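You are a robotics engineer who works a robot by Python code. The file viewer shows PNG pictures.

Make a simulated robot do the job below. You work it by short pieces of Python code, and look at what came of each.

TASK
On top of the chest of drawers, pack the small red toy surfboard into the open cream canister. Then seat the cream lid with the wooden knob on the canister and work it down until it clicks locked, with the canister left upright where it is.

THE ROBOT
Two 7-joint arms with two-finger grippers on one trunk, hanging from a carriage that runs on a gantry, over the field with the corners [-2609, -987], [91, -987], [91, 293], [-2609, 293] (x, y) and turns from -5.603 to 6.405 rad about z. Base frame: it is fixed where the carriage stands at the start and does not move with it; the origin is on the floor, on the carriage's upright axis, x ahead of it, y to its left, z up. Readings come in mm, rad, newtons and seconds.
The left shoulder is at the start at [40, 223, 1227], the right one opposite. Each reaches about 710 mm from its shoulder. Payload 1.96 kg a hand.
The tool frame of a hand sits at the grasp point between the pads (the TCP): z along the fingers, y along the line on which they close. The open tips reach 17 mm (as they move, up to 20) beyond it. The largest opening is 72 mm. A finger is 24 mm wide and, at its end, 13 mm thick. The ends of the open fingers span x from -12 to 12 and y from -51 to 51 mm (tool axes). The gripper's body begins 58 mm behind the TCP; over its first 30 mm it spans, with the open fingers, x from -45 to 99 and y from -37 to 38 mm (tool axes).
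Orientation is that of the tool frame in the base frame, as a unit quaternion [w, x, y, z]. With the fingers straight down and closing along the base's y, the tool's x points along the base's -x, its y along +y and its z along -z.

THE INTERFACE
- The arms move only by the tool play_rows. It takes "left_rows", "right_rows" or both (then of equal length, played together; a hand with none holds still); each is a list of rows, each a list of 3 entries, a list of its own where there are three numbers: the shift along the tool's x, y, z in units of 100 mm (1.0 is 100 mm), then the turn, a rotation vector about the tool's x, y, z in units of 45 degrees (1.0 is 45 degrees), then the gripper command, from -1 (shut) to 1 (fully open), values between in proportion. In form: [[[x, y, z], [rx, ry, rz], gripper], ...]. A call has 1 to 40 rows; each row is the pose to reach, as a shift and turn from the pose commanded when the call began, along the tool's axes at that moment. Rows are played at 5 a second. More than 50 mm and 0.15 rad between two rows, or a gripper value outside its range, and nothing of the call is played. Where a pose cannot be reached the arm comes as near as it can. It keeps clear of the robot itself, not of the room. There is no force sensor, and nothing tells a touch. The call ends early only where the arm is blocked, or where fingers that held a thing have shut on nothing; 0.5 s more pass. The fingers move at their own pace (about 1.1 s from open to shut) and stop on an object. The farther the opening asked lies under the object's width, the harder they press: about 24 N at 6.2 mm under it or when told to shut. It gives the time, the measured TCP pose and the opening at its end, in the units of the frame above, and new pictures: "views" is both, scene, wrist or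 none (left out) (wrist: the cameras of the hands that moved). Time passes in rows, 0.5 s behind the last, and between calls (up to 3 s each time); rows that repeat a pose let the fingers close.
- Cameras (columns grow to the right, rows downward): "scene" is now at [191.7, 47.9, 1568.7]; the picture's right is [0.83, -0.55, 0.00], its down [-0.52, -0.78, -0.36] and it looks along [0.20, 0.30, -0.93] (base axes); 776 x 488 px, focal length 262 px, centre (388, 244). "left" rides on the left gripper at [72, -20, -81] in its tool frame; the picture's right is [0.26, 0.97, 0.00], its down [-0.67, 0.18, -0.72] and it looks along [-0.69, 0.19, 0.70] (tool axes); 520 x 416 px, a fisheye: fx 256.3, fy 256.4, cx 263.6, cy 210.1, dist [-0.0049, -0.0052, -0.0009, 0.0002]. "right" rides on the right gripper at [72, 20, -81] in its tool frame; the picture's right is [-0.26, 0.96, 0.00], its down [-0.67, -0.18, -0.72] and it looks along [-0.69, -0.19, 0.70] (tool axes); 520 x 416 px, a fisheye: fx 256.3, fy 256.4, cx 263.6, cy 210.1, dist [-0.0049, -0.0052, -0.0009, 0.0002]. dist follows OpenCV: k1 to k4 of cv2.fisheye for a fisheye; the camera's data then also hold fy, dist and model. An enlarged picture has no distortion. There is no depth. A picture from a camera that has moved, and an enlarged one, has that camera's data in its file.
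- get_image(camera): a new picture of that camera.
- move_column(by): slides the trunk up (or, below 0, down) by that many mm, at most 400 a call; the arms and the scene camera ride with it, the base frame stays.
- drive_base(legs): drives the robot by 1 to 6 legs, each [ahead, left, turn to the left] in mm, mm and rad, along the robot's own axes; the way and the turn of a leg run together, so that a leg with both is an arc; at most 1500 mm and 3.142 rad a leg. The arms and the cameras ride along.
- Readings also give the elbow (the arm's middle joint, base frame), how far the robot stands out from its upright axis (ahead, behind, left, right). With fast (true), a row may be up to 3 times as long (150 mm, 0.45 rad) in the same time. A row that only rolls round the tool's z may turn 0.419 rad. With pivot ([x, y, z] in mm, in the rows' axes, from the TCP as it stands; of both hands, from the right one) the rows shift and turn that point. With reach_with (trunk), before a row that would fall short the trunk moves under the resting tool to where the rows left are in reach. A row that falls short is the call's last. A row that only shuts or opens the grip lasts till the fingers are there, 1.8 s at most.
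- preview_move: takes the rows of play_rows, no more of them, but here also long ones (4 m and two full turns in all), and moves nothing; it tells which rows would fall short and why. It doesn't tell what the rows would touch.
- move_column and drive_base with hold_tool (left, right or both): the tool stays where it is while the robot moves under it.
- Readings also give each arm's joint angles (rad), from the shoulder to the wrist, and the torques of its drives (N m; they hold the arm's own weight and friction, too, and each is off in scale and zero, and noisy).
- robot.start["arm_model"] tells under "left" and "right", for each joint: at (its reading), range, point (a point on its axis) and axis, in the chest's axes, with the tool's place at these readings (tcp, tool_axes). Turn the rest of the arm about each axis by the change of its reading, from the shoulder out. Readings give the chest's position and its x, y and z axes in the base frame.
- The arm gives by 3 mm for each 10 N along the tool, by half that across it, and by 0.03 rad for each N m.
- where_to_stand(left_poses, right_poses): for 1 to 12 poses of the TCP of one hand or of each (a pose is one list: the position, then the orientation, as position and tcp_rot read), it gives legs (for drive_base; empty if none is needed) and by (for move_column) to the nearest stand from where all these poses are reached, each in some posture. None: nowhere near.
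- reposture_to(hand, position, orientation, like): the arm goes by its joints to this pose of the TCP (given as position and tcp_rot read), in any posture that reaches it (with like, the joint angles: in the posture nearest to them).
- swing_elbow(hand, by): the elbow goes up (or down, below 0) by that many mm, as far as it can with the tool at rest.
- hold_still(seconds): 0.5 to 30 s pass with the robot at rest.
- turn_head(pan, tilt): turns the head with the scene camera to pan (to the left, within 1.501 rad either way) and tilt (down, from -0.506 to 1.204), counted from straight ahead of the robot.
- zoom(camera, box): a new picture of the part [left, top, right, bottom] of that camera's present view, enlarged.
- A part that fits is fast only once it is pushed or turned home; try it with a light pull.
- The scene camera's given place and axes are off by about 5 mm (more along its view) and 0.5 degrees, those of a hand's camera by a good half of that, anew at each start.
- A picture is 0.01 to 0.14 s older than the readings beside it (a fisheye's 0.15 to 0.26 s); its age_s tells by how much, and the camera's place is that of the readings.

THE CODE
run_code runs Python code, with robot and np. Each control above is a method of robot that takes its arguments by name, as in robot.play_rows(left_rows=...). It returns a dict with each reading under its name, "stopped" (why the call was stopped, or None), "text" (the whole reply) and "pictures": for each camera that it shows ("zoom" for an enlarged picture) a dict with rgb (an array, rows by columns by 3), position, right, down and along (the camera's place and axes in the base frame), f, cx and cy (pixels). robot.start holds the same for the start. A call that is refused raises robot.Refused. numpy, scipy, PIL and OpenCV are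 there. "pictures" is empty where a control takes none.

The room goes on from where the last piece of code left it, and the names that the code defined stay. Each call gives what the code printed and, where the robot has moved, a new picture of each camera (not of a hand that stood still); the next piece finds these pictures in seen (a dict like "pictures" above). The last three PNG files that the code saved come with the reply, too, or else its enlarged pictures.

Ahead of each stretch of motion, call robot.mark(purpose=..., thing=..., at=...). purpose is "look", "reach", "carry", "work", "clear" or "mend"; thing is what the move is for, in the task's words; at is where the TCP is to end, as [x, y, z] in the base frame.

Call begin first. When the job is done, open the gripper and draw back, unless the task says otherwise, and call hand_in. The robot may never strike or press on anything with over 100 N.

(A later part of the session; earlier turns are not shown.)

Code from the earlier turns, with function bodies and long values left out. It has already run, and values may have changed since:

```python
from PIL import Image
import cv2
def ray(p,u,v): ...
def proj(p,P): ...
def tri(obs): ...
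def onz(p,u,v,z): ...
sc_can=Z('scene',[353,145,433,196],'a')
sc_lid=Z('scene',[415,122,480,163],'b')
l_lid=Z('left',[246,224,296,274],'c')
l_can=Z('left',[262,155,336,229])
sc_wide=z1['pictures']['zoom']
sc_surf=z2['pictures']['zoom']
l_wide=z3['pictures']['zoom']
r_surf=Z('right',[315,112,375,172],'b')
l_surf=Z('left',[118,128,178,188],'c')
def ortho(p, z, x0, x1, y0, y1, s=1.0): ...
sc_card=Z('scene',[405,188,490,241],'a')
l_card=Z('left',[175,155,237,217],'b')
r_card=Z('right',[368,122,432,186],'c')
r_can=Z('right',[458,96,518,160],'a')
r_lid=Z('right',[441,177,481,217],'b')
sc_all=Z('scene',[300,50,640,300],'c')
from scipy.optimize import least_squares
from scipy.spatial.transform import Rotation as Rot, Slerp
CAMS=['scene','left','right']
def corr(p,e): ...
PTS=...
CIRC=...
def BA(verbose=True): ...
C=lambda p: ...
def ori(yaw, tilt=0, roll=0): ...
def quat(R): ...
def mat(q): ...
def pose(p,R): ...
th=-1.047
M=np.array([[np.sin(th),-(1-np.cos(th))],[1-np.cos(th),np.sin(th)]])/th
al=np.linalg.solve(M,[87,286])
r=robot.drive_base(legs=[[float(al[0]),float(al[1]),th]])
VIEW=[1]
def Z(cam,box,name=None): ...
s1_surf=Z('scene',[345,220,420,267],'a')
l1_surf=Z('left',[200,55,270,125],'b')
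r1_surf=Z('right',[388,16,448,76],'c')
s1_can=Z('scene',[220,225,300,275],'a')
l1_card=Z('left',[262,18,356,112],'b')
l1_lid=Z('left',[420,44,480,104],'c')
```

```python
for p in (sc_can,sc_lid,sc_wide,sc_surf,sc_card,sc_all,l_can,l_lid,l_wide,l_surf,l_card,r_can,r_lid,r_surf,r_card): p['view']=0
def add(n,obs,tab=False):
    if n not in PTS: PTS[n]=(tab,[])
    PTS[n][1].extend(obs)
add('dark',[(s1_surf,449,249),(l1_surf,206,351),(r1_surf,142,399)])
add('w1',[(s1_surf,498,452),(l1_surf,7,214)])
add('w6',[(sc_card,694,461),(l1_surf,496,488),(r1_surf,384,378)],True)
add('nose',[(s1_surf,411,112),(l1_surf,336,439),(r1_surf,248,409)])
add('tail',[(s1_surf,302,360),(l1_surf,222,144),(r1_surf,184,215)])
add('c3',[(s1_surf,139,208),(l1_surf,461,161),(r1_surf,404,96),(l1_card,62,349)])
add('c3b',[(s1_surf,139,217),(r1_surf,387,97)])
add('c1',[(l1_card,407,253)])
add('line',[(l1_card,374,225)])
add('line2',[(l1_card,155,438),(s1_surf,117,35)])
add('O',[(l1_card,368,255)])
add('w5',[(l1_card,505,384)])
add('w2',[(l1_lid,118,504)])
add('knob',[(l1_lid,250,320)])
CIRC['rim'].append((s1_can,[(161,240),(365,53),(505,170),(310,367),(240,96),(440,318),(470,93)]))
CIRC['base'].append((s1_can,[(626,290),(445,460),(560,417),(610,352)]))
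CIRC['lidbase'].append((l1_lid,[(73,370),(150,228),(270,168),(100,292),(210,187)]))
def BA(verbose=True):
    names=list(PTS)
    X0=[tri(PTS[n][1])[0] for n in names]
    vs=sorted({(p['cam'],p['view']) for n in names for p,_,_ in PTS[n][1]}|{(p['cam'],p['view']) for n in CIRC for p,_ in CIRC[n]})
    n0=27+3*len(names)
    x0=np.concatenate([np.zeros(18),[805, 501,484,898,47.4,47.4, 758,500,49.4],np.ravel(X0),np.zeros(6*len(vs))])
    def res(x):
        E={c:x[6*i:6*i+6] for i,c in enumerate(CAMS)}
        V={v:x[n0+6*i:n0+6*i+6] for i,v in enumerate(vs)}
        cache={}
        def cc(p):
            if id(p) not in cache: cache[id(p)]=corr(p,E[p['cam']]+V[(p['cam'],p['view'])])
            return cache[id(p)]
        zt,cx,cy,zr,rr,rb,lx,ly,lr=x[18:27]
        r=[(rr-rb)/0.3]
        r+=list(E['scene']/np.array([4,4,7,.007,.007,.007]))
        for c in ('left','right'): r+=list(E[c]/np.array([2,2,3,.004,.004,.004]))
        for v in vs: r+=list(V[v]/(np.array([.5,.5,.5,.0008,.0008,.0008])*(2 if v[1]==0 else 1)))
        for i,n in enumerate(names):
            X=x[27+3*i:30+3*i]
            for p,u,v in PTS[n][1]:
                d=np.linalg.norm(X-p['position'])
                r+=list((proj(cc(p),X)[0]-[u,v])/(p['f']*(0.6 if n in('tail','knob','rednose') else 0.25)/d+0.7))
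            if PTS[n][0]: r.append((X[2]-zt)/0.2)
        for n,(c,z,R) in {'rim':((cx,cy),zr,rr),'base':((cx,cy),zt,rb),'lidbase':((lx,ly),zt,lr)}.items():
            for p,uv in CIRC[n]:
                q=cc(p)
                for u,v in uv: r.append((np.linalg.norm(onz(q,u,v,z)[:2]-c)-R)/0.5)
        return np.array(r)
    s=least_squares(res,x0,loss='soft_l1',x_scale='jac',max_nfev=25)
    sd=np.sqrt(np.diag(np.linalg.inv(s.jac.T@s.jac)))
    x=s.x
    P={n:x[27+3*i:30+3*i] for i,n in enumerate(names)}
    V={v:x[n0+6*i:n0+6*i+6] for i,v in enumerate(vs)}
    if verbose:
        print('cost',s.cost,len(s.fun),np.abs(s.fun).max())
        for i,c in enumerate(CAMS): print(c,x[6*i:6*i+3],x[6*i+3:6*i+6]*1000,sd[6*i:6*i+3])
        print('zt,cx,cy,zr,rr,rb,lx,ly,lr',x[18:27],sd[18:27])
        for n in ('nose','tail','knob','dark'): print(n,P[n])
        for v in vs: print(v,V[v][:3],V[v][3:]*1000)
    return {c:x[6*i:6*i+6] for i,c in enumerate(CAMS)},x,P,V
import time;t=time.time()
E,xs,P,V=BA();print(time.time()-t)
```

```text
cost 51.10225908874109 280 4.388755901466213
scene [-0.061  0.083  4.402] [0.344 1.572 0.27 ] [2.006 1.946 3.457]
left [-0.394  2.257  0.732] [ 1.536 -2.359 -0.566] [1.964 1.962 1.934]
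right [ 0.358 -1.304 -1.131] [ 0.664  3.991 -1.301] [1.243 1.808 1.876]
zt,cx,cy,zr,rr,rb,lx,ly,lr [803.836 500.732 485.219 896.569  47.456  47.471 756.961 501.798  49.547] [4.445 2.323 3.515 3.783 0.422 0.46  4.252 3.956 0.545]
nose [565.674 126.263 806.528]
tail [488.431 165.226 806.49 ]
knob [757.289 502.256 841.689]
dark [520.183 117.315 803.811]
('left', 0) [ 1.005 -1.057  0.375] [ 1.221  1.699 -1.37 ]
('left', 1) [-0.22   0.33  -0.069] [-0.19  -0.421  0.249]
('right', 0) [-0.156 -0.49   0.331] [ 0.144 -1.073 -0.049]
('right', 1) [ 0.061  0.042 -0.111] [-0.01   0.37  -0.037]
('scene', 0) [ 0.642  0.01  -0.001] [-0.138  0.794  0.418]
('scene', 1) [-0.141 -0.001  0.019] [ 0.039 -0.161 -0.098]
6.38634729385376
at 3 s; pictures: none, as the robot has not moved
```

```python
from scipy.interpolate import CubicSpline, PchipInterpolator
r=robot.move_column(by=-100); print(r['text']); last=r
cmd={'p':np.array(r['left_position'],float),'R':mat(r['left_tcp_rot']),'g':1.0}
def G(w): return float(np.clip(w/36.1-1,-1,1))
def torows(poses):
    rows=[]
    for p,R,g in poses:
        rows.append([(cmd['R'].T@(np.array(p)-cmd['p'])/100).tolist(),(Rot.from_matrix(cmd['R'].T@R).as_rotvec()/(np.pi/4)).tolist(),float(g)])
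    return rows
def path(pts,R=None,g=None,n=10,rspan=(0,1),gspan=(0,1)):
    # Bezier from the commanded pose through control points, eased
    ctrl=np.array([cmd['p']]+[np.array(p,float) for p in pts])
    R=cmd['R'] if R is None else R; g=cmd['g'] if g is None else g
    ts=np.linspace(0,1,400);cur=[]
    for t in ts:
        c=ctrl.copy()
        while len(c)>1: c=c[:-1]*(1-t)+c[1:]*t
        cur.append(c[0])
    cur=np.array(cur);L=np.r_[0,np.cumsum(np.linalg.norm(np.diff(cur,axis=0),axis=1))]+ts*1e-6
    sl=Slerp([0,1],Rot.from_matrix([cmd['R'],R]));out=[]
    for i in range(1,n+1):
        u=i/n;s=0.25*u+0.75*(3*u*u-2*u**3)
        p=np.array([np.interp(s*L[-1],L,cur[:,k]) for k in range(3)])
        f=lambda sp:float(np.clip((s-sp[0])/(sp[1]-sp[0]),0,1))
        out.append((p,sl(f(rspan)).as_matrix(),cmd['g']+(g-cmd['g'])*f(gspan)))
    return out
LOG=[]
def play(poses,**k):
    global last
    r=robot.play_rows(left_rows=torows(poses),**k); last=r; VIEW[0]+=1
    if r['stopped']: print('STOPPED',r['text'])
    cmd['p'],cmd['R'],cmd['g']=np.array(poses[-1][0],float),poses[-1][1],poses[-1][2]
    e=Rot.from_matrix(mat(r['left_tcp_rot'])@cmd['R'].T).as_rotvec()
    print(r['text'].split('\n')[0])
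    print('view',VIEW[0],'cmd',cmd['p'],'meas',r['left_position'],'diff',np.array(r['left_position'])-cmd['p'],'rot err deg',np.degrees(e),'w',r['left_gripper_width'])
    print('q',r['left_joint angles'],'tau',r['left_joint torques'],'elbow',r['left_elbow'],'chest',r['chest position'])
    LOG.append((VIEW[0],dict(cmd),{a:b for a,b in r.items() if a!='pictures'}))
    return r
def prev(poses): print(robot.preview_move(left_rows=torows(poses))['text'])
d=P['nose']-P['tail'];yawb=np.degrees(np.arctan2(d[1],d[0]));print(yawb,np.linalg.norm(d))
Rb=ori(yawb,-30)
for y2 in (-27,0,25):
    prev([([540,139,900],Rb,.3),([533,143,824],Rb,.3),([533,143,880],Rb,.3),([520,320,960],ori(y2/2-13,-15),.3),([501,485,970],ori(y2),.3),([501,485,845],ori(y2),.3),([501,485,950],ori(y2),.3),([757,502,920],ori(y2),.3),([757,502,842],ori(y2),.3),([700,502,960],ori(y2),.3)])
```

```text
t: 4.8
left_position: [504.8, 238.5, 1069.1]
left_tcp_rot: [0.001, 0.5, 0.866, -0.001]
left_gripper_width: 72.2
left_joint angles: [2.962, -0.321, -0.874, 2.304, -0.564, -0.888, -0.412]
left_joint torques: [4.86, -1.62, -2.03, -4.88, -0.08, -0.05, -0.08]
left_elbow: [277.6, 269.4, 1372.8]
right_position: [270.6, 30.0, 1060.7]
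right_tcp_rot: [0.002, 0.499, 0.867, -0.001]
right_gripper_width: 72.2
right_joint angles: [2.487, -0.098, 1.223, 1.634, 1.03, -0.876, 0.244]
right_joint torques: [8.86, 5.68, 2.74, -4.29, -0.01, -0.03, 0.03]
right_elbow: [35.7, 16.5, 1324.0]
trunk travel left (down, up): [-450.0, 390.0]
robot x, y, heading: [85.5, 279.1, -1.044]
stands out: [354.0, 94.0, 394.0, 278.0]
chest position: [84.0, 280.6, 1126.8]
chest axes: [[0.5006, -0.8657, -0.0001], [0.8657, 0.5006, 0.0], [0.0001, -0.0001, 1.0]]
head pan, tilt: [0.984, 1.197]
-26.767542689124394 86.5138213700044
every row is in reach
every row is in reach
every row is in reach
at 5 s; pictures: scene, right, left
```

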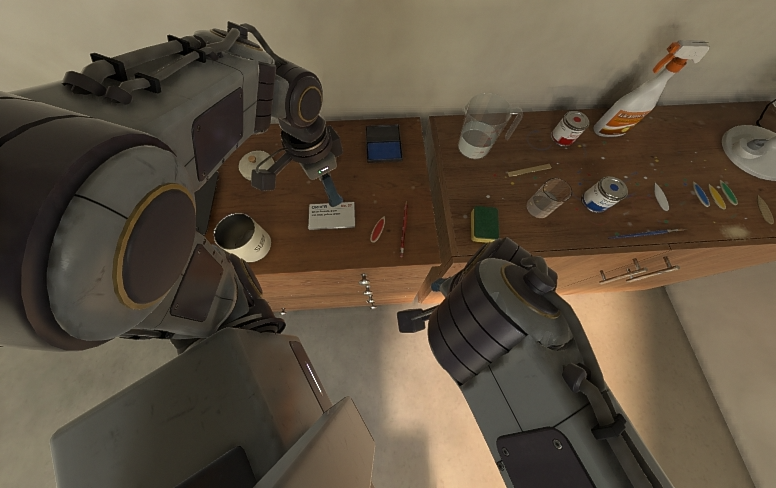

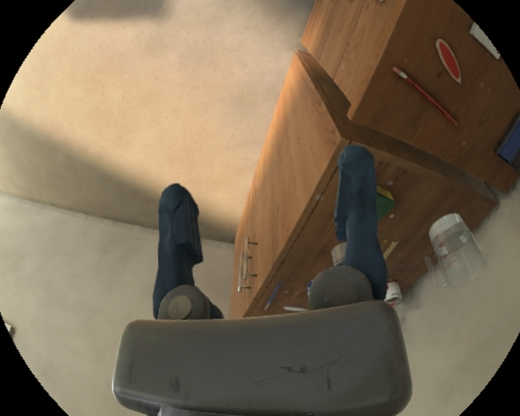

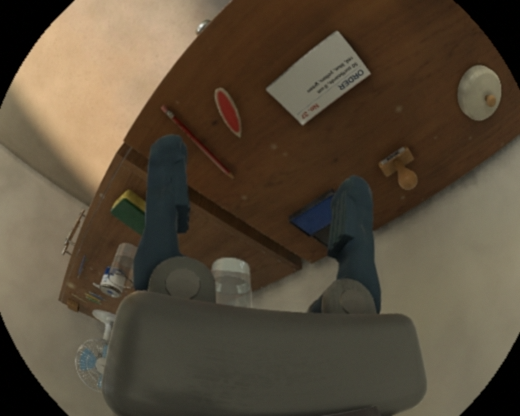

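```python
VIEW[0]=2
l2_surf=Z('left',[180,75,290,185],'a')
s2_fing=Z('scene',[305,172,361,212],'b')
l2_card=Z('left',[262,22,376,136],'c')
l2_lid=Z('left',[448,60,512,124])
s2_can=Z('scene',[200,208,290,265])
pose2=(np.array(last['left_position']),mat(last['left_tcp_rot']))
l2_f1=Z('left',[125,125,215,245]); l2_f2=Z('left',[310,165,400,265])
```

```text
at 5 s; pictures: a.png, b.png, c.png
```

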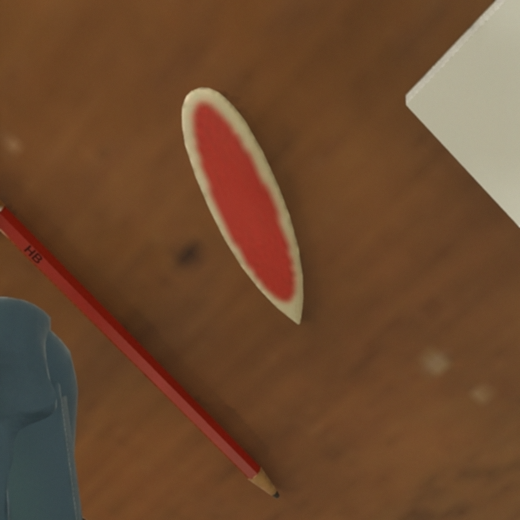

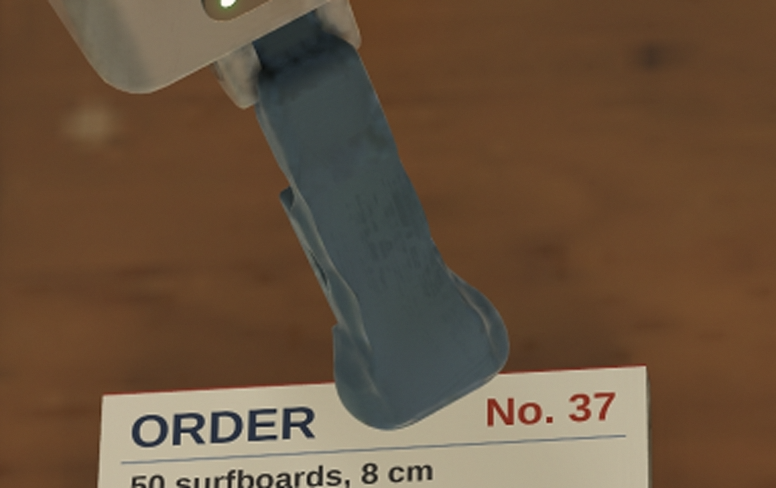

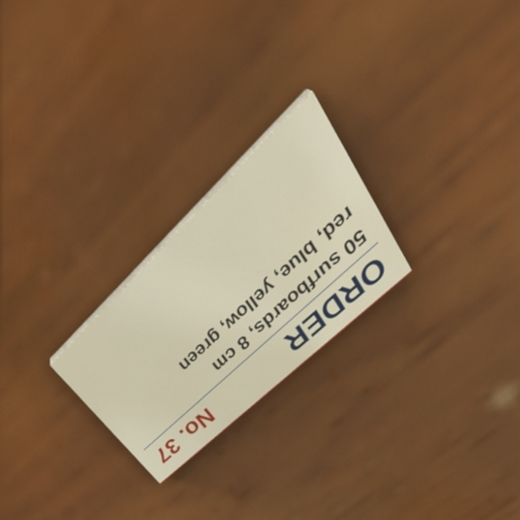

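```python
def save(p,name): Image.fromarray(p['rgb'] if isinstance(p,dict) else p).save(name+'.png')
save(l2_f1,'a');save(l2_f2,'b');save(s2_can,'c')
```

```text
at 5 s; pictures: a.png, b.png, c.png
```

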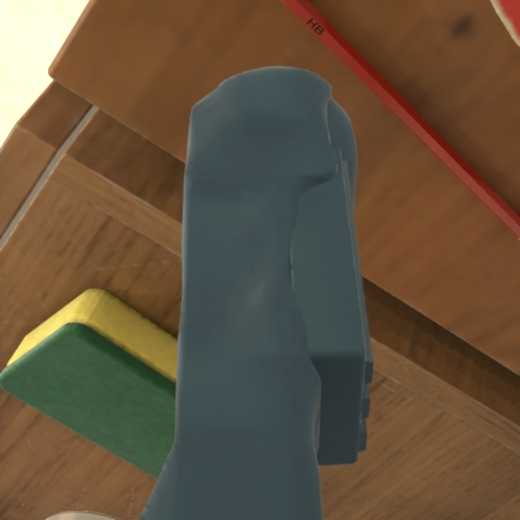

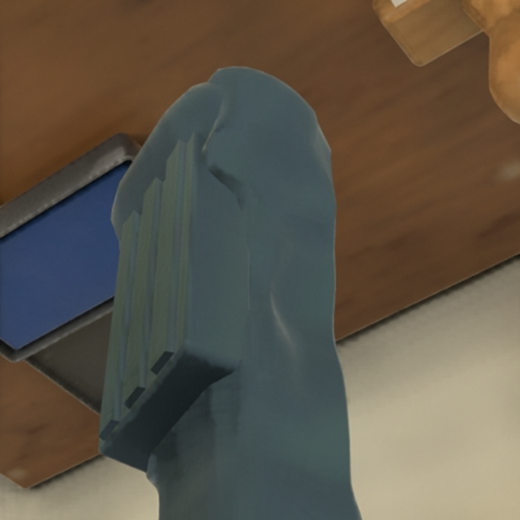

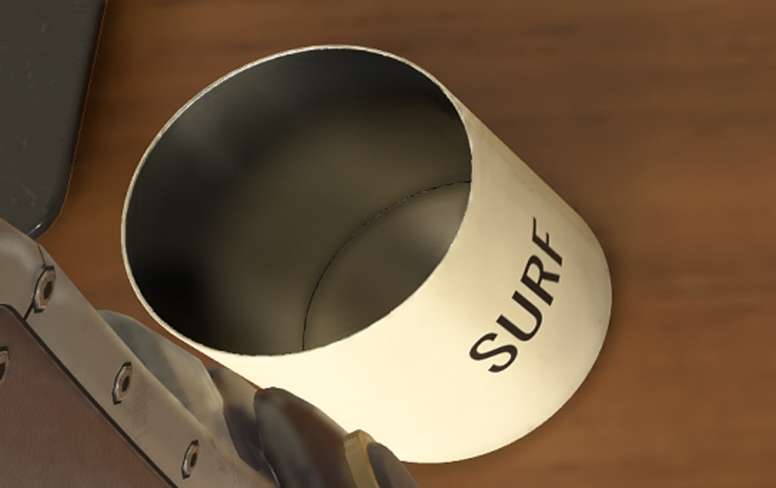

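```python
add('dark',[(l2_surf,188,256),(l2_f1,461,27)]);add('w1',[(l2_surf,12,145)]);add('w6',[(l2_surf,434,362)])
add('nose',[(l2_surf,299,325)]);add('tail',[(l2_surf,197,88)]);add('c3',[(l2_surf,406,103),(l2_card,50,364)])
add('c1',[(l2_card,412,270)]);add('line',[(l2_card,378,242)]);add('line2',[(l2_card,144,450)]);add('O',[(l2_card,371,273)]);add('w5',[(l2_card,503,397)])
add('ptip',[(l2_surf,279,497),(l_surf,14,436)])
CIRC['rim'].append((s2_can,[(121,230),(340,44),(473,165),(265,356),(200,88),(400,307),(440,78),(160,318)]))
CIRC['base'].append((s2_can,[(612,290),(435,463),(540,425)]))
E,xs,P,V=BA()
def C(p): return corr(p,E[p['cam']]+V.get((p['cam'],p['view']),0))
def board_outline(p,z,seed):
    im=p['rgb'].astype(int)
    m=((im[...,1]>120)|(im[...,0]-im[...,1]>75)).astype(np.uint8)
    m=cv2.morphologyEx(m,cv2.MORPH_CLOSE,np.ones((7,7)))
    n,l=cv2.connectedComponents(m);m=(l==l[seed[1],seed[0]]).astype(np.uint8)
    c=max(cv2.findContours(m,cv2.RETR_EXTERNAL,cv2.CHAIN_APPROX_NONE)[0],key=len)[:,0]
    q=C(p);return np.array([onz(q,u+.5,v+.5,z) for u,v in c])
O=board_outline(l2_surf,P['nose'][2],(240,200))
d=P['nose']-P['tail'];d[2]=0;Lb=np.linalg.norm(d);d/=Lb;nb=np.array([-d[1],d[0],0]);yawb=np.degrees(np.arctan2(d[1],d[0]))
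s=(O-P['tail'])@d;t_=(O-P['tail'])@nb
for a in range(5,86,5):
    k=abs(s-a)<1
    if k.any():print(a,round(t_[k].min(),1),round(t_[k].max(),1),round(np.ptp(t_[k]),1))
print(yawb,Lb)
```

```text
cost 61.556000220897246 333 4.406291990225387
scene [-0.906  1.059  4.094] [1.07  2.891 0.466] [1.895 1.828 3.04 ]
left [-0.286  1.558 -0.074] [ 0.876 -2.093 -0.394] [1.704 1.781 1.871]
right [-0.078 -1.276 -1.319] [-0.108  3.406 -0.998] [1.228 1.732 1.831]
zt,cx,cy,zr,rr,rb,lx,ly,lr [803.533 500.656 484.796 896.43   47.514  47.531 757.316 501.465  49.603] [3.647 2.074 2.82  3.155 0.351 0.4   3.591 3.244 0.483]
nose [565.638 125.615 806.26 ]
tail [488.351 164.697 806.055]
knob [757.677 501.974 841.375]
dark [520.181 116.677 803.505]
('left', 0) [ 0.53  -0.934  0.81 ] [ 1.285  1.379 -1.411]
('left', 1) [-0.511  0.868  0.357] [-0.769 -1.357  0.332]
('left', 2) [ 0.249 -0.2   -1.03 ] [ 0.373  0.394 -0.058]
('right', 0) [-0.284 -0.848  0.151] [ 0.359 -0.973 -0.129]
('right', 1) [ 0.064  0.096 -0.072] [-0.093  0.338 -0.007]
('scene', 0) [ 0.665  0.032 -0.037] [-0.37   0.571  0.369]
('scene', 1) [ 0.005 -0.095 -0.052] [0.195 0.078 0.022]
('scene', 2) [-0.165  0.103  0.08 ] [-0.086 -0.182 -0.107]
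5 -7.9 7.2 15.2
10 -10.0 9.4 19.4
15 -11.4 10.4 21.8
20 -12.1 11.0 23.1
25 -12.6 11.8 24.4
30 -12.7 12.1 24.8
35 -12.9 11.8 24.7
40 -12.8 12.0 24.8
45 -12.5 12.1 24.6
50 -12.2 11.4 23.6
55 -11.5 11.0 22.5
60 -10.8 10.5 21.3
65 -9.5 8.8 18.3
70 -8.1 8.0 16.1
75 -6.3 6.0 12.3
80 -4.0 3.9 7.9
85 -1.3 1.6 2.9
-26.824461784159382 86.60656834362156
at 5 s; pictures: none, as the robot has not moved
```

```python
Rb=ori(yawb,-30)
gp=P['tail']+d*40+nb*-0.4; gp[2]=xs[18]+21.5
robot.mark(purpose='reach',thing='small red toy surfboard',at=gp.tolist())
ps=path([gp+[0,0,130],gp+[0,0,35]],Rb,G(44),n=12)
r=play(ps)
```

```text
t: 7.8
view 3 cmd [523.866 146.289 860.033] meas [524.0, 145.6, 859.2] diff [ 0.134 -0.689 -0.833] rot err deg [ 0.005  0.158 -0.107] w 44.3
q [2.098, 0.253, -0.335, 1.581, -0.45, -0.993, 0.466] tau [11.21, -3.07, -0.37, -2.68, -0.41, -0.47, -0.15] elbow [473.6, 193.5, 1233.2] chest [84.1, 280.5, 1127.0]
at 8 s; pictures: scene, left
```

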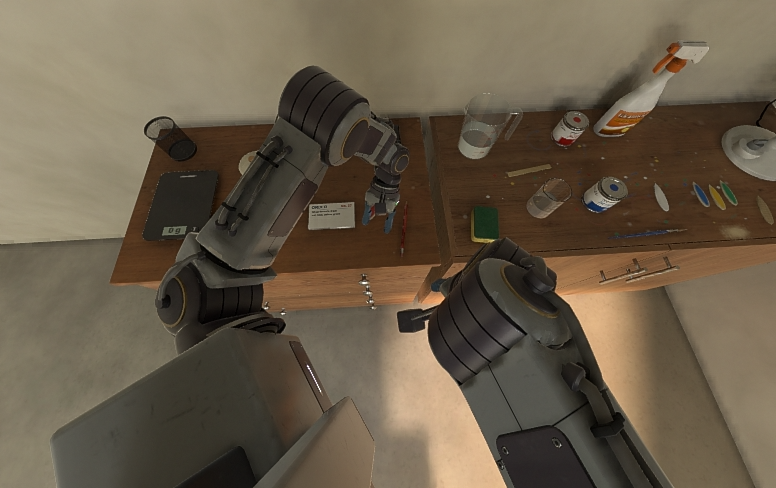

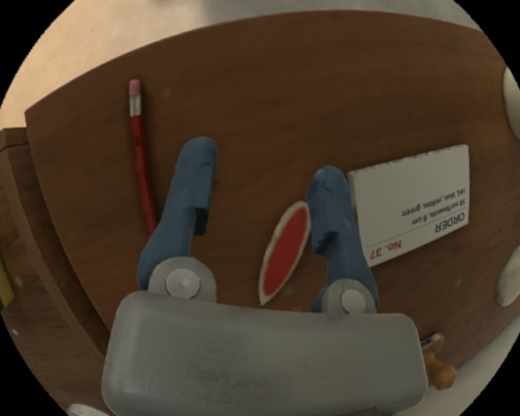

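```python
l3=Z('left',[170,125,370,325],'a')
r3=Z('right',[410,0,500,95],'b')
l3c=Z('left',[340,130,490,280],'c')
s3=Z('scene',[345,195,415,245])
l3full=robot.get_image(camera='left')['pictures']['left'];l3full.update(cam='left',view=3)
print(proj(C(l3),np.array([P['nose'],P['tail'],P['dark']])))
print(l3['position'],cmd['p']+cmd['R']@[72,-20,-81])
for p in (l3,): print(mat(last['left_tcp_rot']).T@(p['position']-last['left_position']))
print(pose2[1].T@(l2_surf['position']-pose2[0]))
```

```text
[[186.316 294.552]
 [253.939 -13.756]
 [109.816 152.029]]
[495.3 138.5 963.8] [495.339 138.303 966.181]
[ 71.861 -19.451 -79.202]
[ 69.851 -20.227 -80.276]
at 8 s; pictures: a.png, b.png, c.png
```

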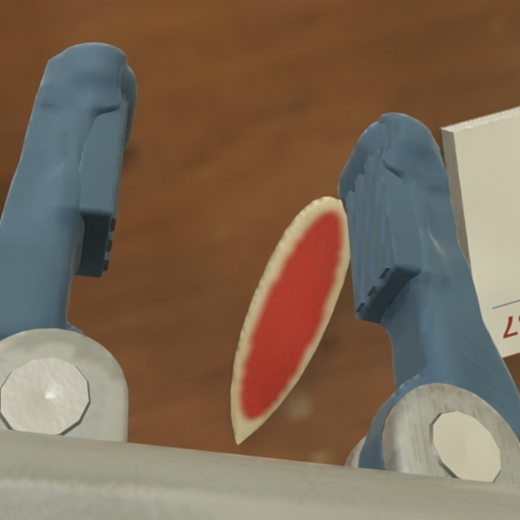

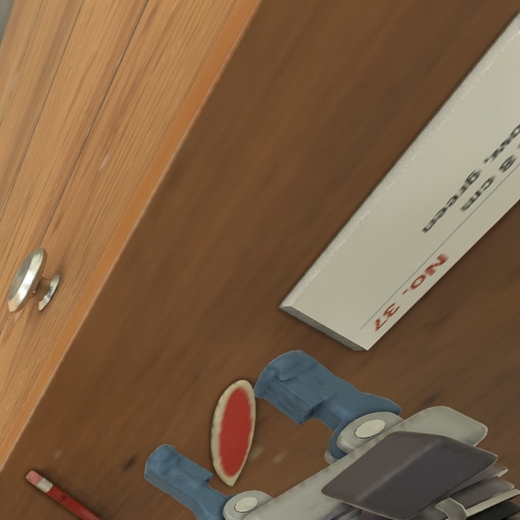

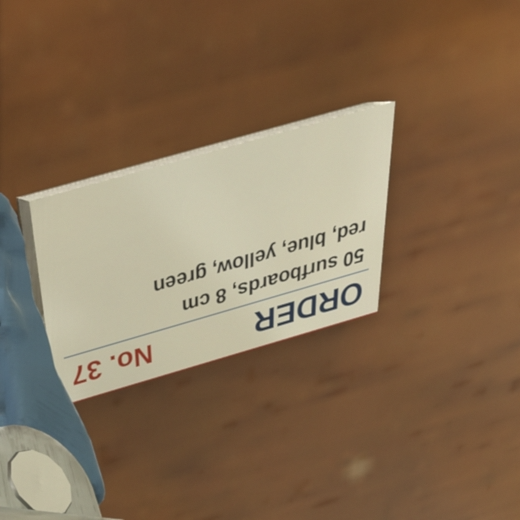

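```python
for p in (l3,l3c,r3,s3,l3full):
    print({a:(b if a!='rgb' else b.shape) for a,b in p.items()})
    print({n:proj(C(p),P[n])[0].round(0).tolist() for n in ('nose','tail','dark','c3','c1','w6','w5')})
save(s3,'a');save(l3full,'b')
```

```text
{'position': array([495.3, 138.5, 963.8]), 'right': array([0.237, 0.963, 0.133]), 'down': array([ 0.922, -0.265,  0.28 ]), 'along': array([ 0.305,  0.056, -0.951]), 'f': 583.8, 'cx': 241.1, 'cy': 216.8, 'age_s': 0.182, 'rgb': (520, 520, 3), 'cam': 'left', 'view': 3}
{'nose': [186.0, 295.0], 'tail': [254.0, -14.0], 'dark': [110.0, 152.0], 'c3': [453.0, 128.0], 'c1': [849.0, 253.0], 'w6': [297.0, 403.0], 'w5': [826.0, 432.0]}
{'position': array([495.3, 138.5, 963.8]), 'right': array([0.237, 0.963, 0.133]), 'down': array([ 0.922, -0.265,  0.28 ]), 'along': array([ 0.305,  0.056, -0.951]), 'f': 520.5, 'cx': -160.1, 'cy': 276.6, 'age_s': 0.182, 'rgb': (520, 520, 3), 'cam': 'left', 'view': 3}
{'nose': [-209.0, 346.0], 'tail': [-149.0, 71.0], 'dark': [-277.0, 219.0], 'c3': [29.0, 197.0], 'c1': [381.0, 309.0], 'w6': [-110.0, 443.0], 'w5': [361.0, 468.0]}
{'position': array([ 249.2,  103. , 1140.8]), 'right': array([0.966, 0.258, 0.   ]), 'down': array([ 0.18 , -0.674,  0.717]), 'along': array([ 0.185, -0.693, -0.697]), 'f': 326.7, 'cx': -180.7, 'cy': 700.3, 'age_s': 0.178, 'rgb': (520, 520, 3), 'cam': 'right', 'view': 3}
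{'nose': [184.0, 470.0], 'tail': [159.0, 374.0], 'dark': [130.0, 464.0], 'c3': [291.0, 307.0], 'c1': [794.0, -72.0], 'w6': [255.0, 454.0], 'w5': [866.0, 14.0]}
{'position': array([ 221.7,  138. , 1468.5]), 'right': array([-0.062, -0.998,  0.   ]), 'down': array([-0.929,  0.058, -0.365]), 'along': array([ 0.364, -0.022, -0.931]), 'f': 2555.7, 'cx': 466.1, 'cy': 478.2, 'age_s': 0.041, 'rgb': (488, 776, 3), 'cam': 'scene', 'view': 3}
{'nose': [431.0, 205.0], 'tail': [307.0, 461.0], 'dark': [472.0, 351.0], 'c3': [140.0, 303.0], 'c1': [-299.0, 92.0], 'w6': [341.0, 68.0], 'w5': [-306.0, -124.0]}
{'position': array([495.3, 138.5, 963.8]), 'right': array([0.237, 0.963, 0.133]), 'down': array([ 0.922, -0.265,  0.28 ]), 'along': array([ 0.305,  0.056, -0.951]), 'f': 256.3, 'cx': 263.6, 'cy': 210.1, 'fy': 256.4, 'dist': array([-0.005, -0.005, -0.001,  0.   ]), 'model': 'fisheye', 'age_s': 0.182, 'rgb': (416, 520, 3), 'cam': 'left', 'view': 3}
{'nose': [240.0, 244.0], 'tail': [269.0, 114.0], 'dark': [207.0, 182.0], 'c3': [352.0, 173.0], 'c1': [469.0, 222.0], 'w6': [287.0, 289.0], 'w5': [459.0, 282.0]}
at 8 s; pictures: a.png, b.png
```

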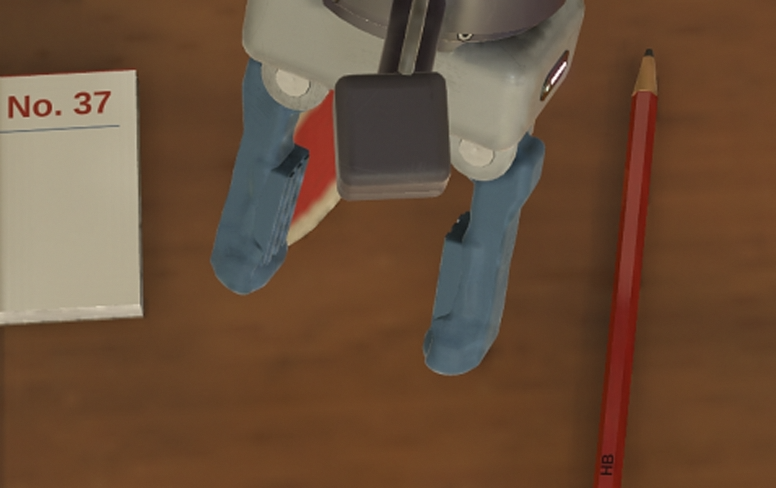

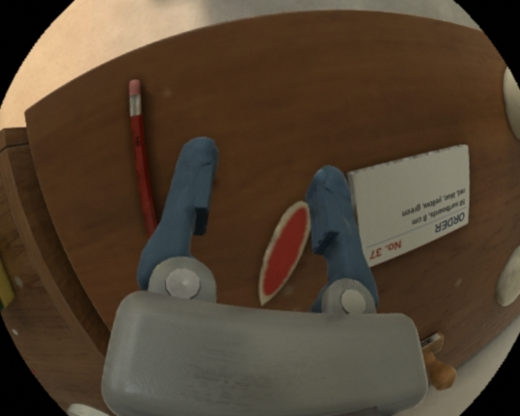

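```python
add('c3',[(l3c,29,201),(l3,453,132),(r3,293,307),(s3,141,305)])
add('c3b',[(l3c,18,197),(l3,440,127),(r3,279,306),(s3,143,316)])
add('c1',[(l3c,378,312)]);add('c2',[(l3c,396,101)]);add('line',[(l3c,369,269)]);add('line2',[(l3c,64,358),(l3,492,309),(s3,120,126)])
add('O',[(l3c,350,294)]);add('w5',[(l3c,357,468)]);add('w6',[(l3,299,405)]);add('dark',[(r3,129,463)]);add('ptip',[(s3,650,48)])
add('nose2',[(l3,238,445),(r3,230,486)]);add('tail2',[(l3,331,197),(r3,243,380)])
E,xs,P,V=BA()
print(P['nose2'],P['tail2'])
zb=P['nose'][2]
O=board_outline(l3,zb,(290,310))
n2=onz(C(l3),238,445,zb);t2=onz(C(l3),331,197,zb);print(n2,t2,np.linalg.norm(n2-t2))
l3b=Z('left',[225,190,345,310],'a')
```

```text
cost 76.87118558023556 397 8.504162024519081
scene [-1.242  1.066  4.022] [ 1.175  2.547 -0.513] [1.835 1.741 2.272]
left [-0.15   0.637 -0.047] [ 0.354 -0.412 -0.791] [0.975 1.166 1.357]
right [ 0.008 -1.308 -0.999] [-0.013  4.05  -1.786] [1.157 1.523 1.556]
zt,cx,cy,zr,rr,rb,lx,ly,lr [802.228 500.747 485.942 895.359  47.596  47.592 757.96  502.997  49.712] [1.482 1.462 1.37  1.459 0.186 0.273 2.087 1.602 0.37 ]
nose [566.207 126.2   805.044]
tail [488.753 165.247 804.841]
knob [758.312 503.504 840.138]
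dark [520.679 117.164 802.186]
('left', 0) [ 0.591 -0.565  0.874] [ 1.591  1.053 -1.607]
('left', 1) [-0.42   0.957  0.391] [-0.749 -1.506  0.452]
('left', 2) [ 0.36  -0.188 -0.855] [0.386 0.432 0.018]
('left', 3) [-0.11  -0.109 -0.042] [-0.069  0.09  -0.163]
('right', 0) [-0.205 -1.072  0.138] [ 0.344 -0.958 -0.079]
('right', 1) [ 0.017 -0.057 -0.247] [ 0.15   0.475 -0.177]
('right', 3) [0.034 0.182 0.17 ] [-0.243 -0.089  0.129]
('scene', 0) [ 0.779  0.049 -0.014] [-0.343  0.755  0.363]
('scene', 1) [ 0.024 -0.062 -0.067] [0.112 0.111 0.035]
('scene', 2) [-0.126  0.156  0.102] [-0.169 -0.103 -0.151]
('scene', 3) [-0.075 -0.084 -0.012] [ 0.156 -0.15   0.018]
[627.735 127.638 796.592] [547.234 176.618 810.545]
[621.082 128.145 805.044] [548.07  174.112 805.044] 86.27694233556376
at 8 s; pictures: a.png
```

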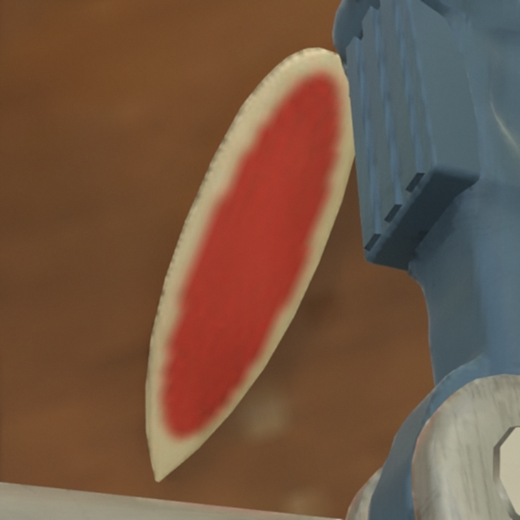

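```python
del PTS['nose2'],PTS['tail2']
E,xs,P,V=BA(False);print(xs[18:27])
zb=P['nose'][2]
O=board_outline(l3b,zb,(250,260))
n2=onz(C(l3b),157,483,zb)
t2=O[np.argmax(np.linalg.norm(O-n2,axis=1))]
def overlay(p,polys,name,closed=False):
    im=p['rgb'].copy();cols=[(0,255,0),(255,0,255),(0,200,255),(255,255,0),(255,0,0)]
    for i,Q in enumerate(polys):
        uv=proj(C(p),Q)-0.5
        for u,v in uv:
            if abs(u)<2000 and abs(v)<2000: cv2.circle(im,(int(round(u*16)),int(round(v*16))),16,cols[i%5],-1,cv2.LINE_AA,4)
    save(im,name)
d=n2-O.mean(0);d[2]=0;d/=np.linalg.norm(d);nb=np.array([-d[1],d[0],0]);yawb=np.degrees(np.arctan2(d[1],d[0]))
s=(O-n2)@d;t_=(O-n2)@nb;Lb=-s.min();print(n2,yawb,Lb)
for a in range(5,86,10):
    k=abs(s+Lb-a)<1
    if k.any():print(a,round(t_[k].min(),1),round(t_[k].max(),1),round(np.ptp(t_[k]),1))
r3b=Z('right',[445,45,505,105])
overlay(r3b,[O[::15]],'a');overlay(s3,[O[::15]],'b')
```

```text
[802.182 500.639 486.105 895.327  47.605  47.597 757.919 503.225  49.722]
[620.957 127.856 804.998] -32.92703678680108 86.44185281729233
5 -7.3 6.5 13.9
15 -10.6 11.8 22.4
25 -11.8 12.8 24.6
35 -12.4 13.1 25.5
45 -12.2 12.8 25.0
55 -11.3 11.7 23.0
65 -9.1 9.6 18.8
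75 -6.3 6.4 12.6
85 -1.5 1.3 2.8
at 8 s; pictures: a.png, b.png
```

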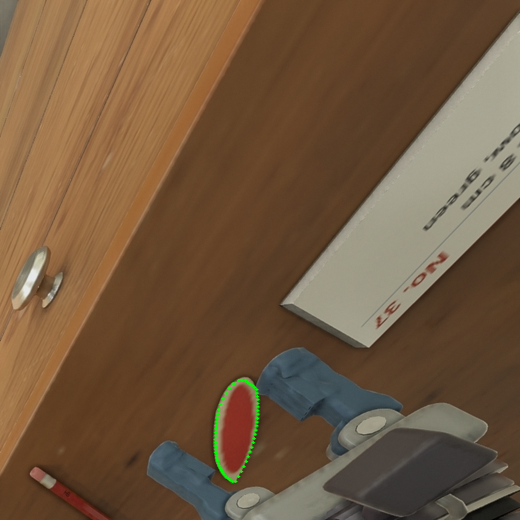

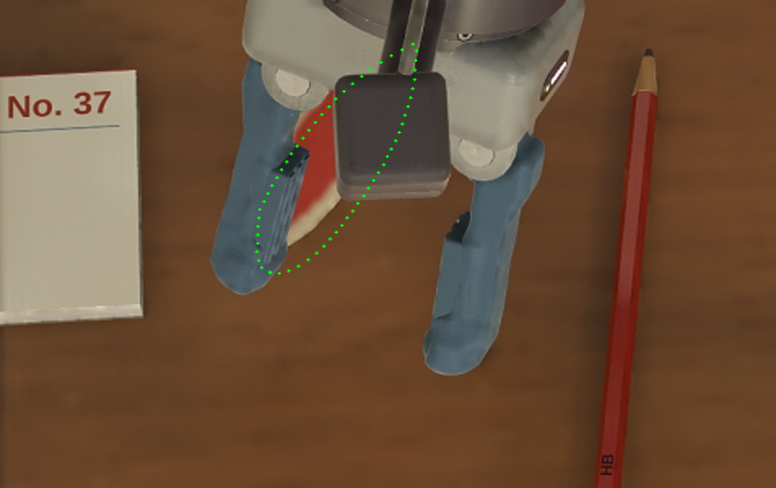

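```python
r=robot.hold_still(seconds=0.6);last=r;print(r['t'],r['left_position'])
l3b=Z('left',[225,190,365,330]);r3b=Z('right',[445,45,505,105]);s3b=Z('scene',[345,185,415,235])
overlay(l3b,[O[::15]],'a');overlay(s3b,[O[::15]],'b');overlay(r3b,[O[::15]],'c')
```

```text
8.7 [523.9, 145.7, 859.2]
at 9 s; pictures: scene, a.png, b.png, c.png
```

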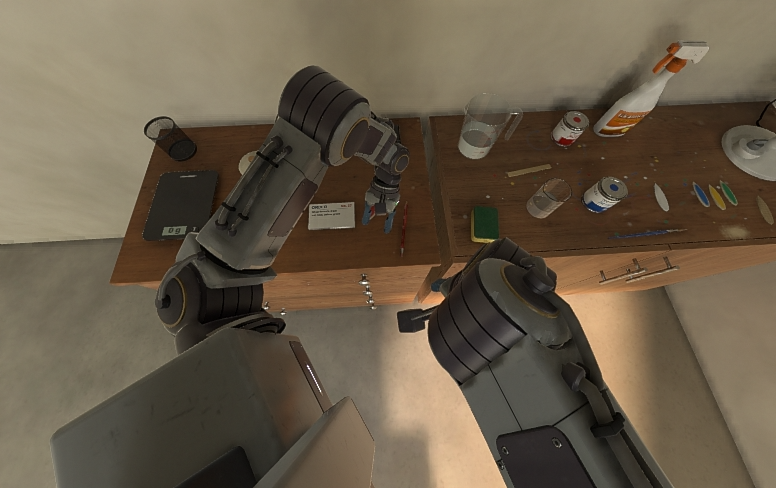

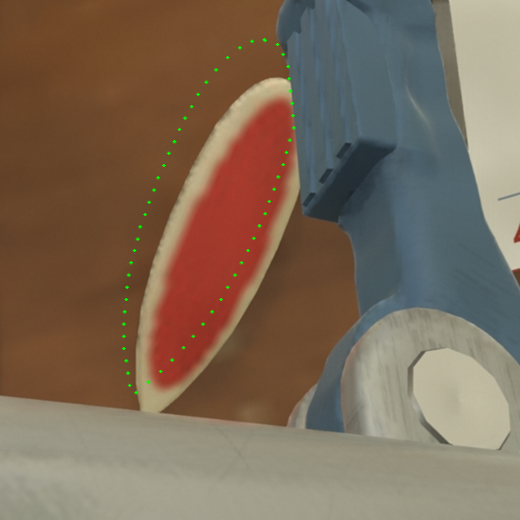

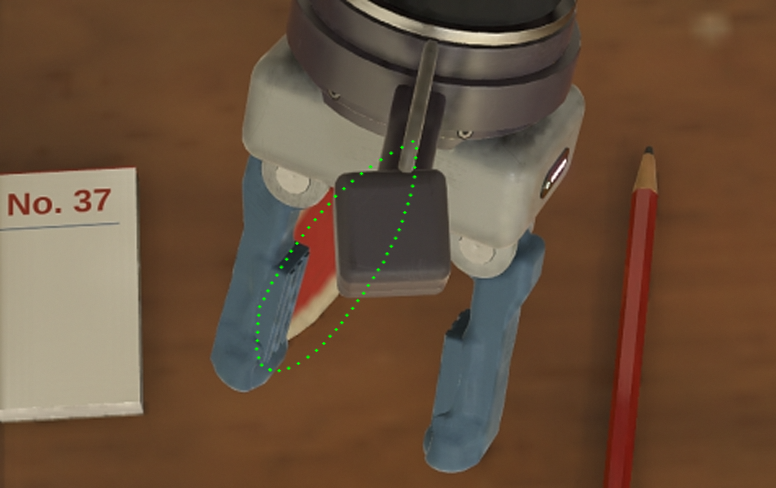

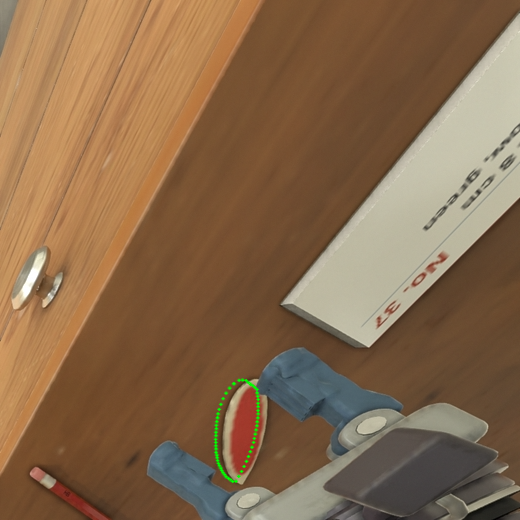

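```python
from scipy.spatial import cKDTree
BM=np.stack([s+Lb,t_-0.3],1)   # board model: along from the tail, across
O2=board_outline(l3b,zb,(220,250))
def fitboard(O2,x0):
    T=cKDTree(BM)
    def res(x):
        c,s_=np.cos(x[2]),np.sin(x[2]);Q=(O2[:,:2]-x[:2])@np.array([[c,-s_],[s_,c]])
        return T.query(Q)[0]
    return least_squares(res,x0,loss='cauchy',f_scale=0.3,x_scale=[1,1,.02],diff_step=[1e-4,1e-3,1e-3])
f=fitboard(O2,[556,175,np.radians(-33)]);print(f.x,np.degrees(f.x[2]),np.median(f.fun))
tail=np.r_[f.x[:2],zb];yawb=np.degrees(f.x[2]);d=np.array([np.cos(f.x[2]),np.sin(f.x[2]),0]);nb=np.array([-d[1],d[0],0])
On=tail+BM[:,:1]*d+BM[:,1:]*nb
overlay(l3b,[On[::15]],'a');overlay(s3b,[On[::15]],'b')
# finger tip profile in tool axes, from the scene zoom of the open finger
q=C(s2_fing)
for u,v in [(333,375),(340,405),(360,424),(388,430),(440,410),(490,380),(505,362),(510,340),(500,310)]:
    o,dd=ray(q,u,v);o=pose2[1].T@(o-pose2[0]);dd=pose2[1].T@dd
    print((u,v),[(o+dd*(y-o[1])/dd[1]).round(1) for y in (-49,-44)],dd)
```

```text
[557.778 175.402  -0.569] -32.599519469469236 27.707604147050695
(333, 375) [array([ 13.2, -49. ,  -6.1]), array([ 12.3, -44. ,   1.8])] [-0.09   0.532  0.842]
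(340, 405) [array([ 13.9, -49. ,   1.5]), array([ 13.1, -44. ,   9.6])] [-0.087  0.525  0.847]
(360, 424) [array([ 12.3, -49. ,   8.5]), array([ 11.4, -44. ,  16.7])] [-0.089  0.518  0.851]
(388, 430) [array([  8.8, -49. ,  13.6]), array([  7.9, -44. ,  21.9])] [-0.096  0.513  0.853]
(440, 410) [array([  0.6, -49. ,  15.8]), array([ -0.5, -44. ,  24.1])] [-0.112  0.51   0.853]
(490, 380) [array([ -7.9, -49. ,  15.2]), array([ -9.2, -44. ,  23.6])] [-0.13   0.51   0.851]
(505, 362) [array([-10.9, -49. ,  12.9]), array([-12.2, -44. ,  21.2])] [-0.136  0.511  0.848]
(510, 340) [array([-12.6, -49. ,   8.3]), array([-13.9, -44. ,  16.5])] [-0.141  0.515  0.845]
(500, 310) [array([-12.5, -49. ,  -0. ]), array([-13.8, -44. ,   8. ])] [-0.143  0.523  0.84 ]
at 9 s; pictures: a.png, b.png
```

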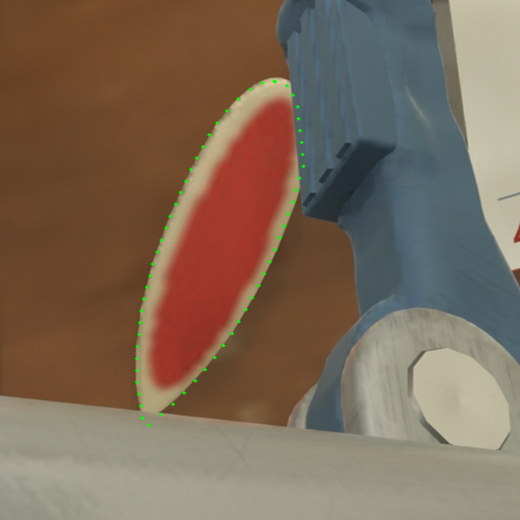

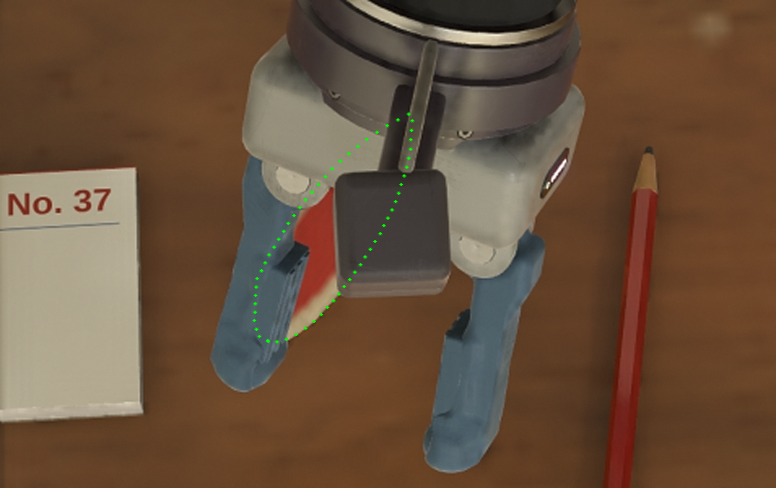

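```python
ZT=xs[18]
Rb=ori(yawb,-30)
gp=tail+d*40; gp[2]=ZT+21.8
robot.mark(purpose='reach',thing='small red toy surfboard',at=gp.tolist())
ps=path([gp+[0,0,35],gp+[0,0,25],gp],Rb,G(44),n=8,rspan=(0,.7))
r=play(ps)
l4=Z('left',[170,100,370,300],'a');r4=Z('right',[460,50,510,100],'b');s4=Z('scene',[345,180,415,230],'c')
overlay(l4,[On[::15]],'a')
```

```text
t: 10.7
view 4 cmd [591.477 153.852 823.982] meas [591.1, 153.2, 821.7] diff [-0.377 -0.652 -2.282] rot err deg [0.122 0.265 0.019] w 44.3
q [1.845, 0.389, -0.3, 1.161, -0.459, -1.169, 0.354] tau [12.07, -2.09, -0.5, -3.54, -0.25, -0.48, -0.11] elbow [509.6, 206.2, 1164.3] chest [84.0, 280.5, 1127.0]
at 11 s; pictures: scene, left, b.png, c.png, a.png
```

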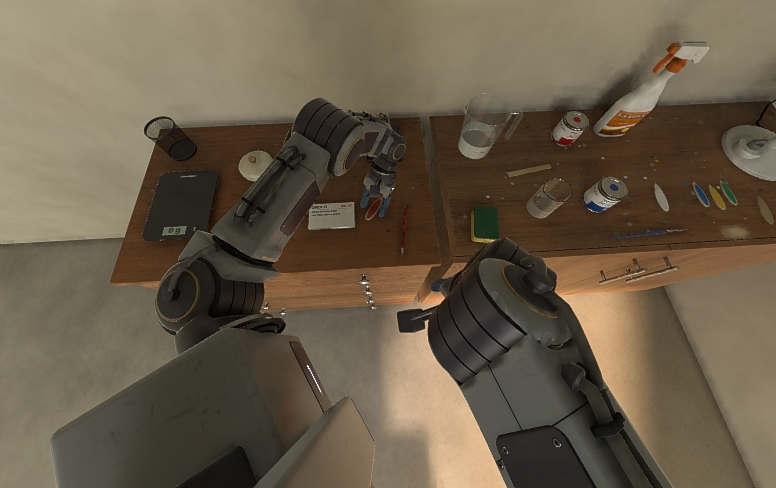

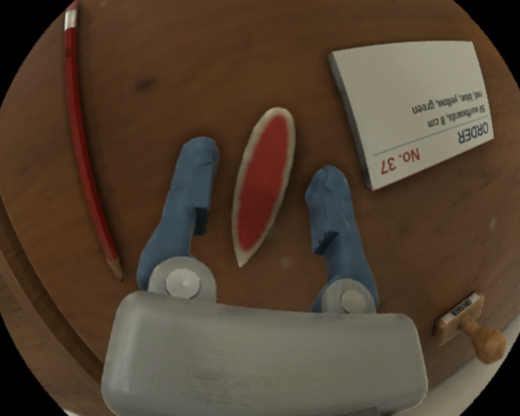

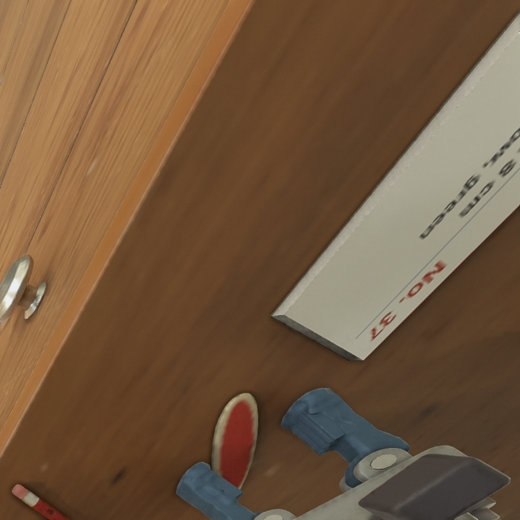

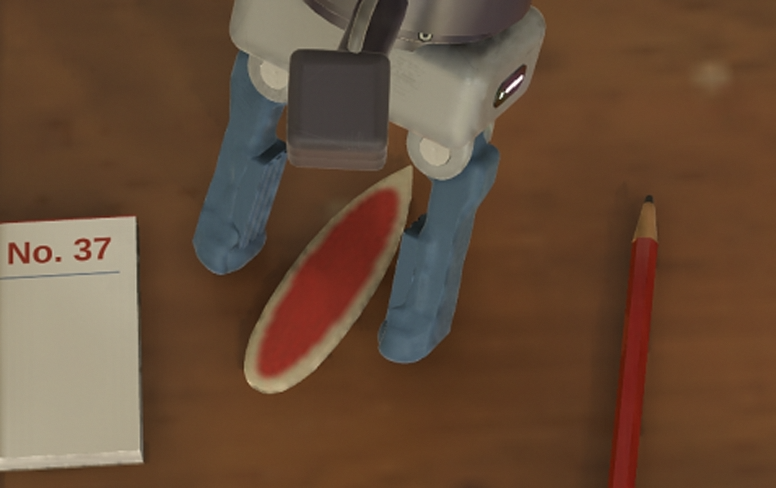

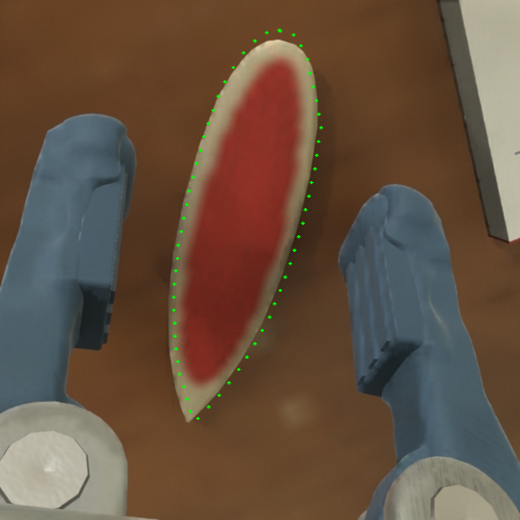

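```python
l4c=Z('left',[320,25,500,205],'a');l4p=Z('left',[60,60,290,290],'b')
print(l4['position'],cmd['p']+cmd['R']@[72,-20,-81])
```

```text
[564.3 146.3 927.7] [562.29  148.777 930.13 ]
at 11 s; pictures: a.png, b.png
```

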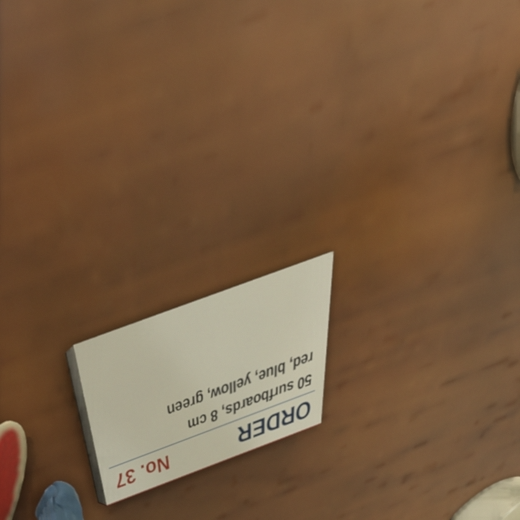

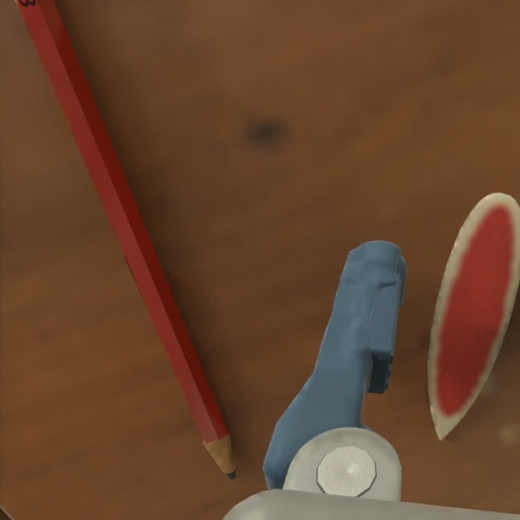

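```python
add('c3',[(l4c,75,346),(s4,141,451)]);add('c3b',[(l4c,67,351),(s4,143,463)]);add('c2',[(l4c,334,251)]);add('c1',[(l4c,322,423)])
add('c4',[(l4c,106,505),(l4,508,242),(s4,135,216),(l2_card,160,483),(l1_card,171,474),(sc_card,585,322),(s3,136,69)])
add('line',[(l4c,314,395)]);add('line2',[(l4c,109,468),(s4,120,272)])
add('dark',[(l4p,266,132)]);add('ptip',[(l4p,233,479),(s4,650,194)]);add('w6',[(l4,262,340)])
add('nose3',[(l4,188,422),(l4p,440,441),(s4,411,165)])
add('w7',[(l4,293,411),(l2_surf,482,394),(sc_card,740,420),(r1_surf,434,385)],True)
E,xs,P,V=BA()
print(P['nose3'],C(l4)['position'])
Rm=mat(last['left_tcp_rot']);pm=np.array(last['left_position'])
for nm,obs in {'screwR':[(l4,44,470),(s4,436,147)],'padL':[(l4,420,340),(s4,254,158)],'padL2':[(l4,395,344),(s4,279,139)]}.items():
    X,e=tri([(C(p),u,v) for p,u,v in obs]);print(nm,X,e,Rm.T@(X-pm))
print(Rm.T@(l4['position']-pm))
```

```text
cost 90.67903869916405 456 4.949069487146276
scene [-1.488  1.188  3.063] [1.329 3.22  0.251] [1.79  1.72  2.307]
left [0.484 0.527 0.076] [ 0.368 -0.985 -0.237] [1.04  1.196 1.371]
right [-0.335 -1.551 -1.17 ] [-0.562  3.257 -1.127] [1.158 1.592 1.566]
zt,cx,cy,zr,rr,rb,lx,ly,lr [800.675 501.621 486.831 894.093  47.752  47.756 759.731 503.752  49.875] [1.503 1.449 1.367 1.485 0.187 0.276 2.079 1.573 0.37 ]
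nose [567.048 125.837 803.498]
tail [489.363 165.093 803.249]
knob [760.116 504.292 838.69 ]
dark [521.389 116.842 800.614]
('left', 0) [ 0.746 -0.658  0.678] [ 1.501  0.884 -1.751]
('left', 1) [-0.363  1.136  0.417] [-0.859 -1.569  0.435]
('left', 2) [ 0.359 -0.163 -0.675] [0.323 0.358 0.07 ]
('left', 3) [-1.076  0.328  0.547] [-0.28  -0.302 -0.078]
('left', 4) [ 0.453 -0.704 -0.811] [ 0.313  0.521 -0.089]
('right', 0) [-0.209 -1.232  0.11 ] [ 0.555 -0.856 -0.183]
('right', 1) [ 0.031  0.025 -0.262] [ 0.065  0.452 -0.018]
('right', 3) [-0.     0.094  0.186] [-0.227 -0.105  0.02 ]
('scene', 0) [ 0.648  0.135 -0.042] [-0.41   0.562  0.274]
('scene', 1) [ 0.018 -0.08  -0.1  ] [0.143 0.077 0.045]
('scene', 2) [-0.09   0.182  0.127] [-0.21  -0.032 -0.169]
('scene', 3) [-0.053 -0.033 -0.001] [ 0.048 -0.091 -0.007]
('scene', 4) [-0.034 -0.075  0.001] [ 0.133 -0.049  0.063]
[629.66  128.239 804.895] [564.225 147.219 928.475]
screwR [593.641 122.407 871.392] [0.023328239729506726, 0.02332823972965986] [  8.887 -24.614 -52.337]
padL [608.168 172.774 847.533] [0.04294901619860288, 0.04294901619823954] [  9.721  25.667 -24.259]
padL2 [597.535 163.872 869.812] [1.9744609660058041, 1.9744609660059762] [ 24.551  12.425 -41.388]
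[ 69.747 -20.32  -82.002]
at 11 s; pictures: none, as the robot has not moved
```

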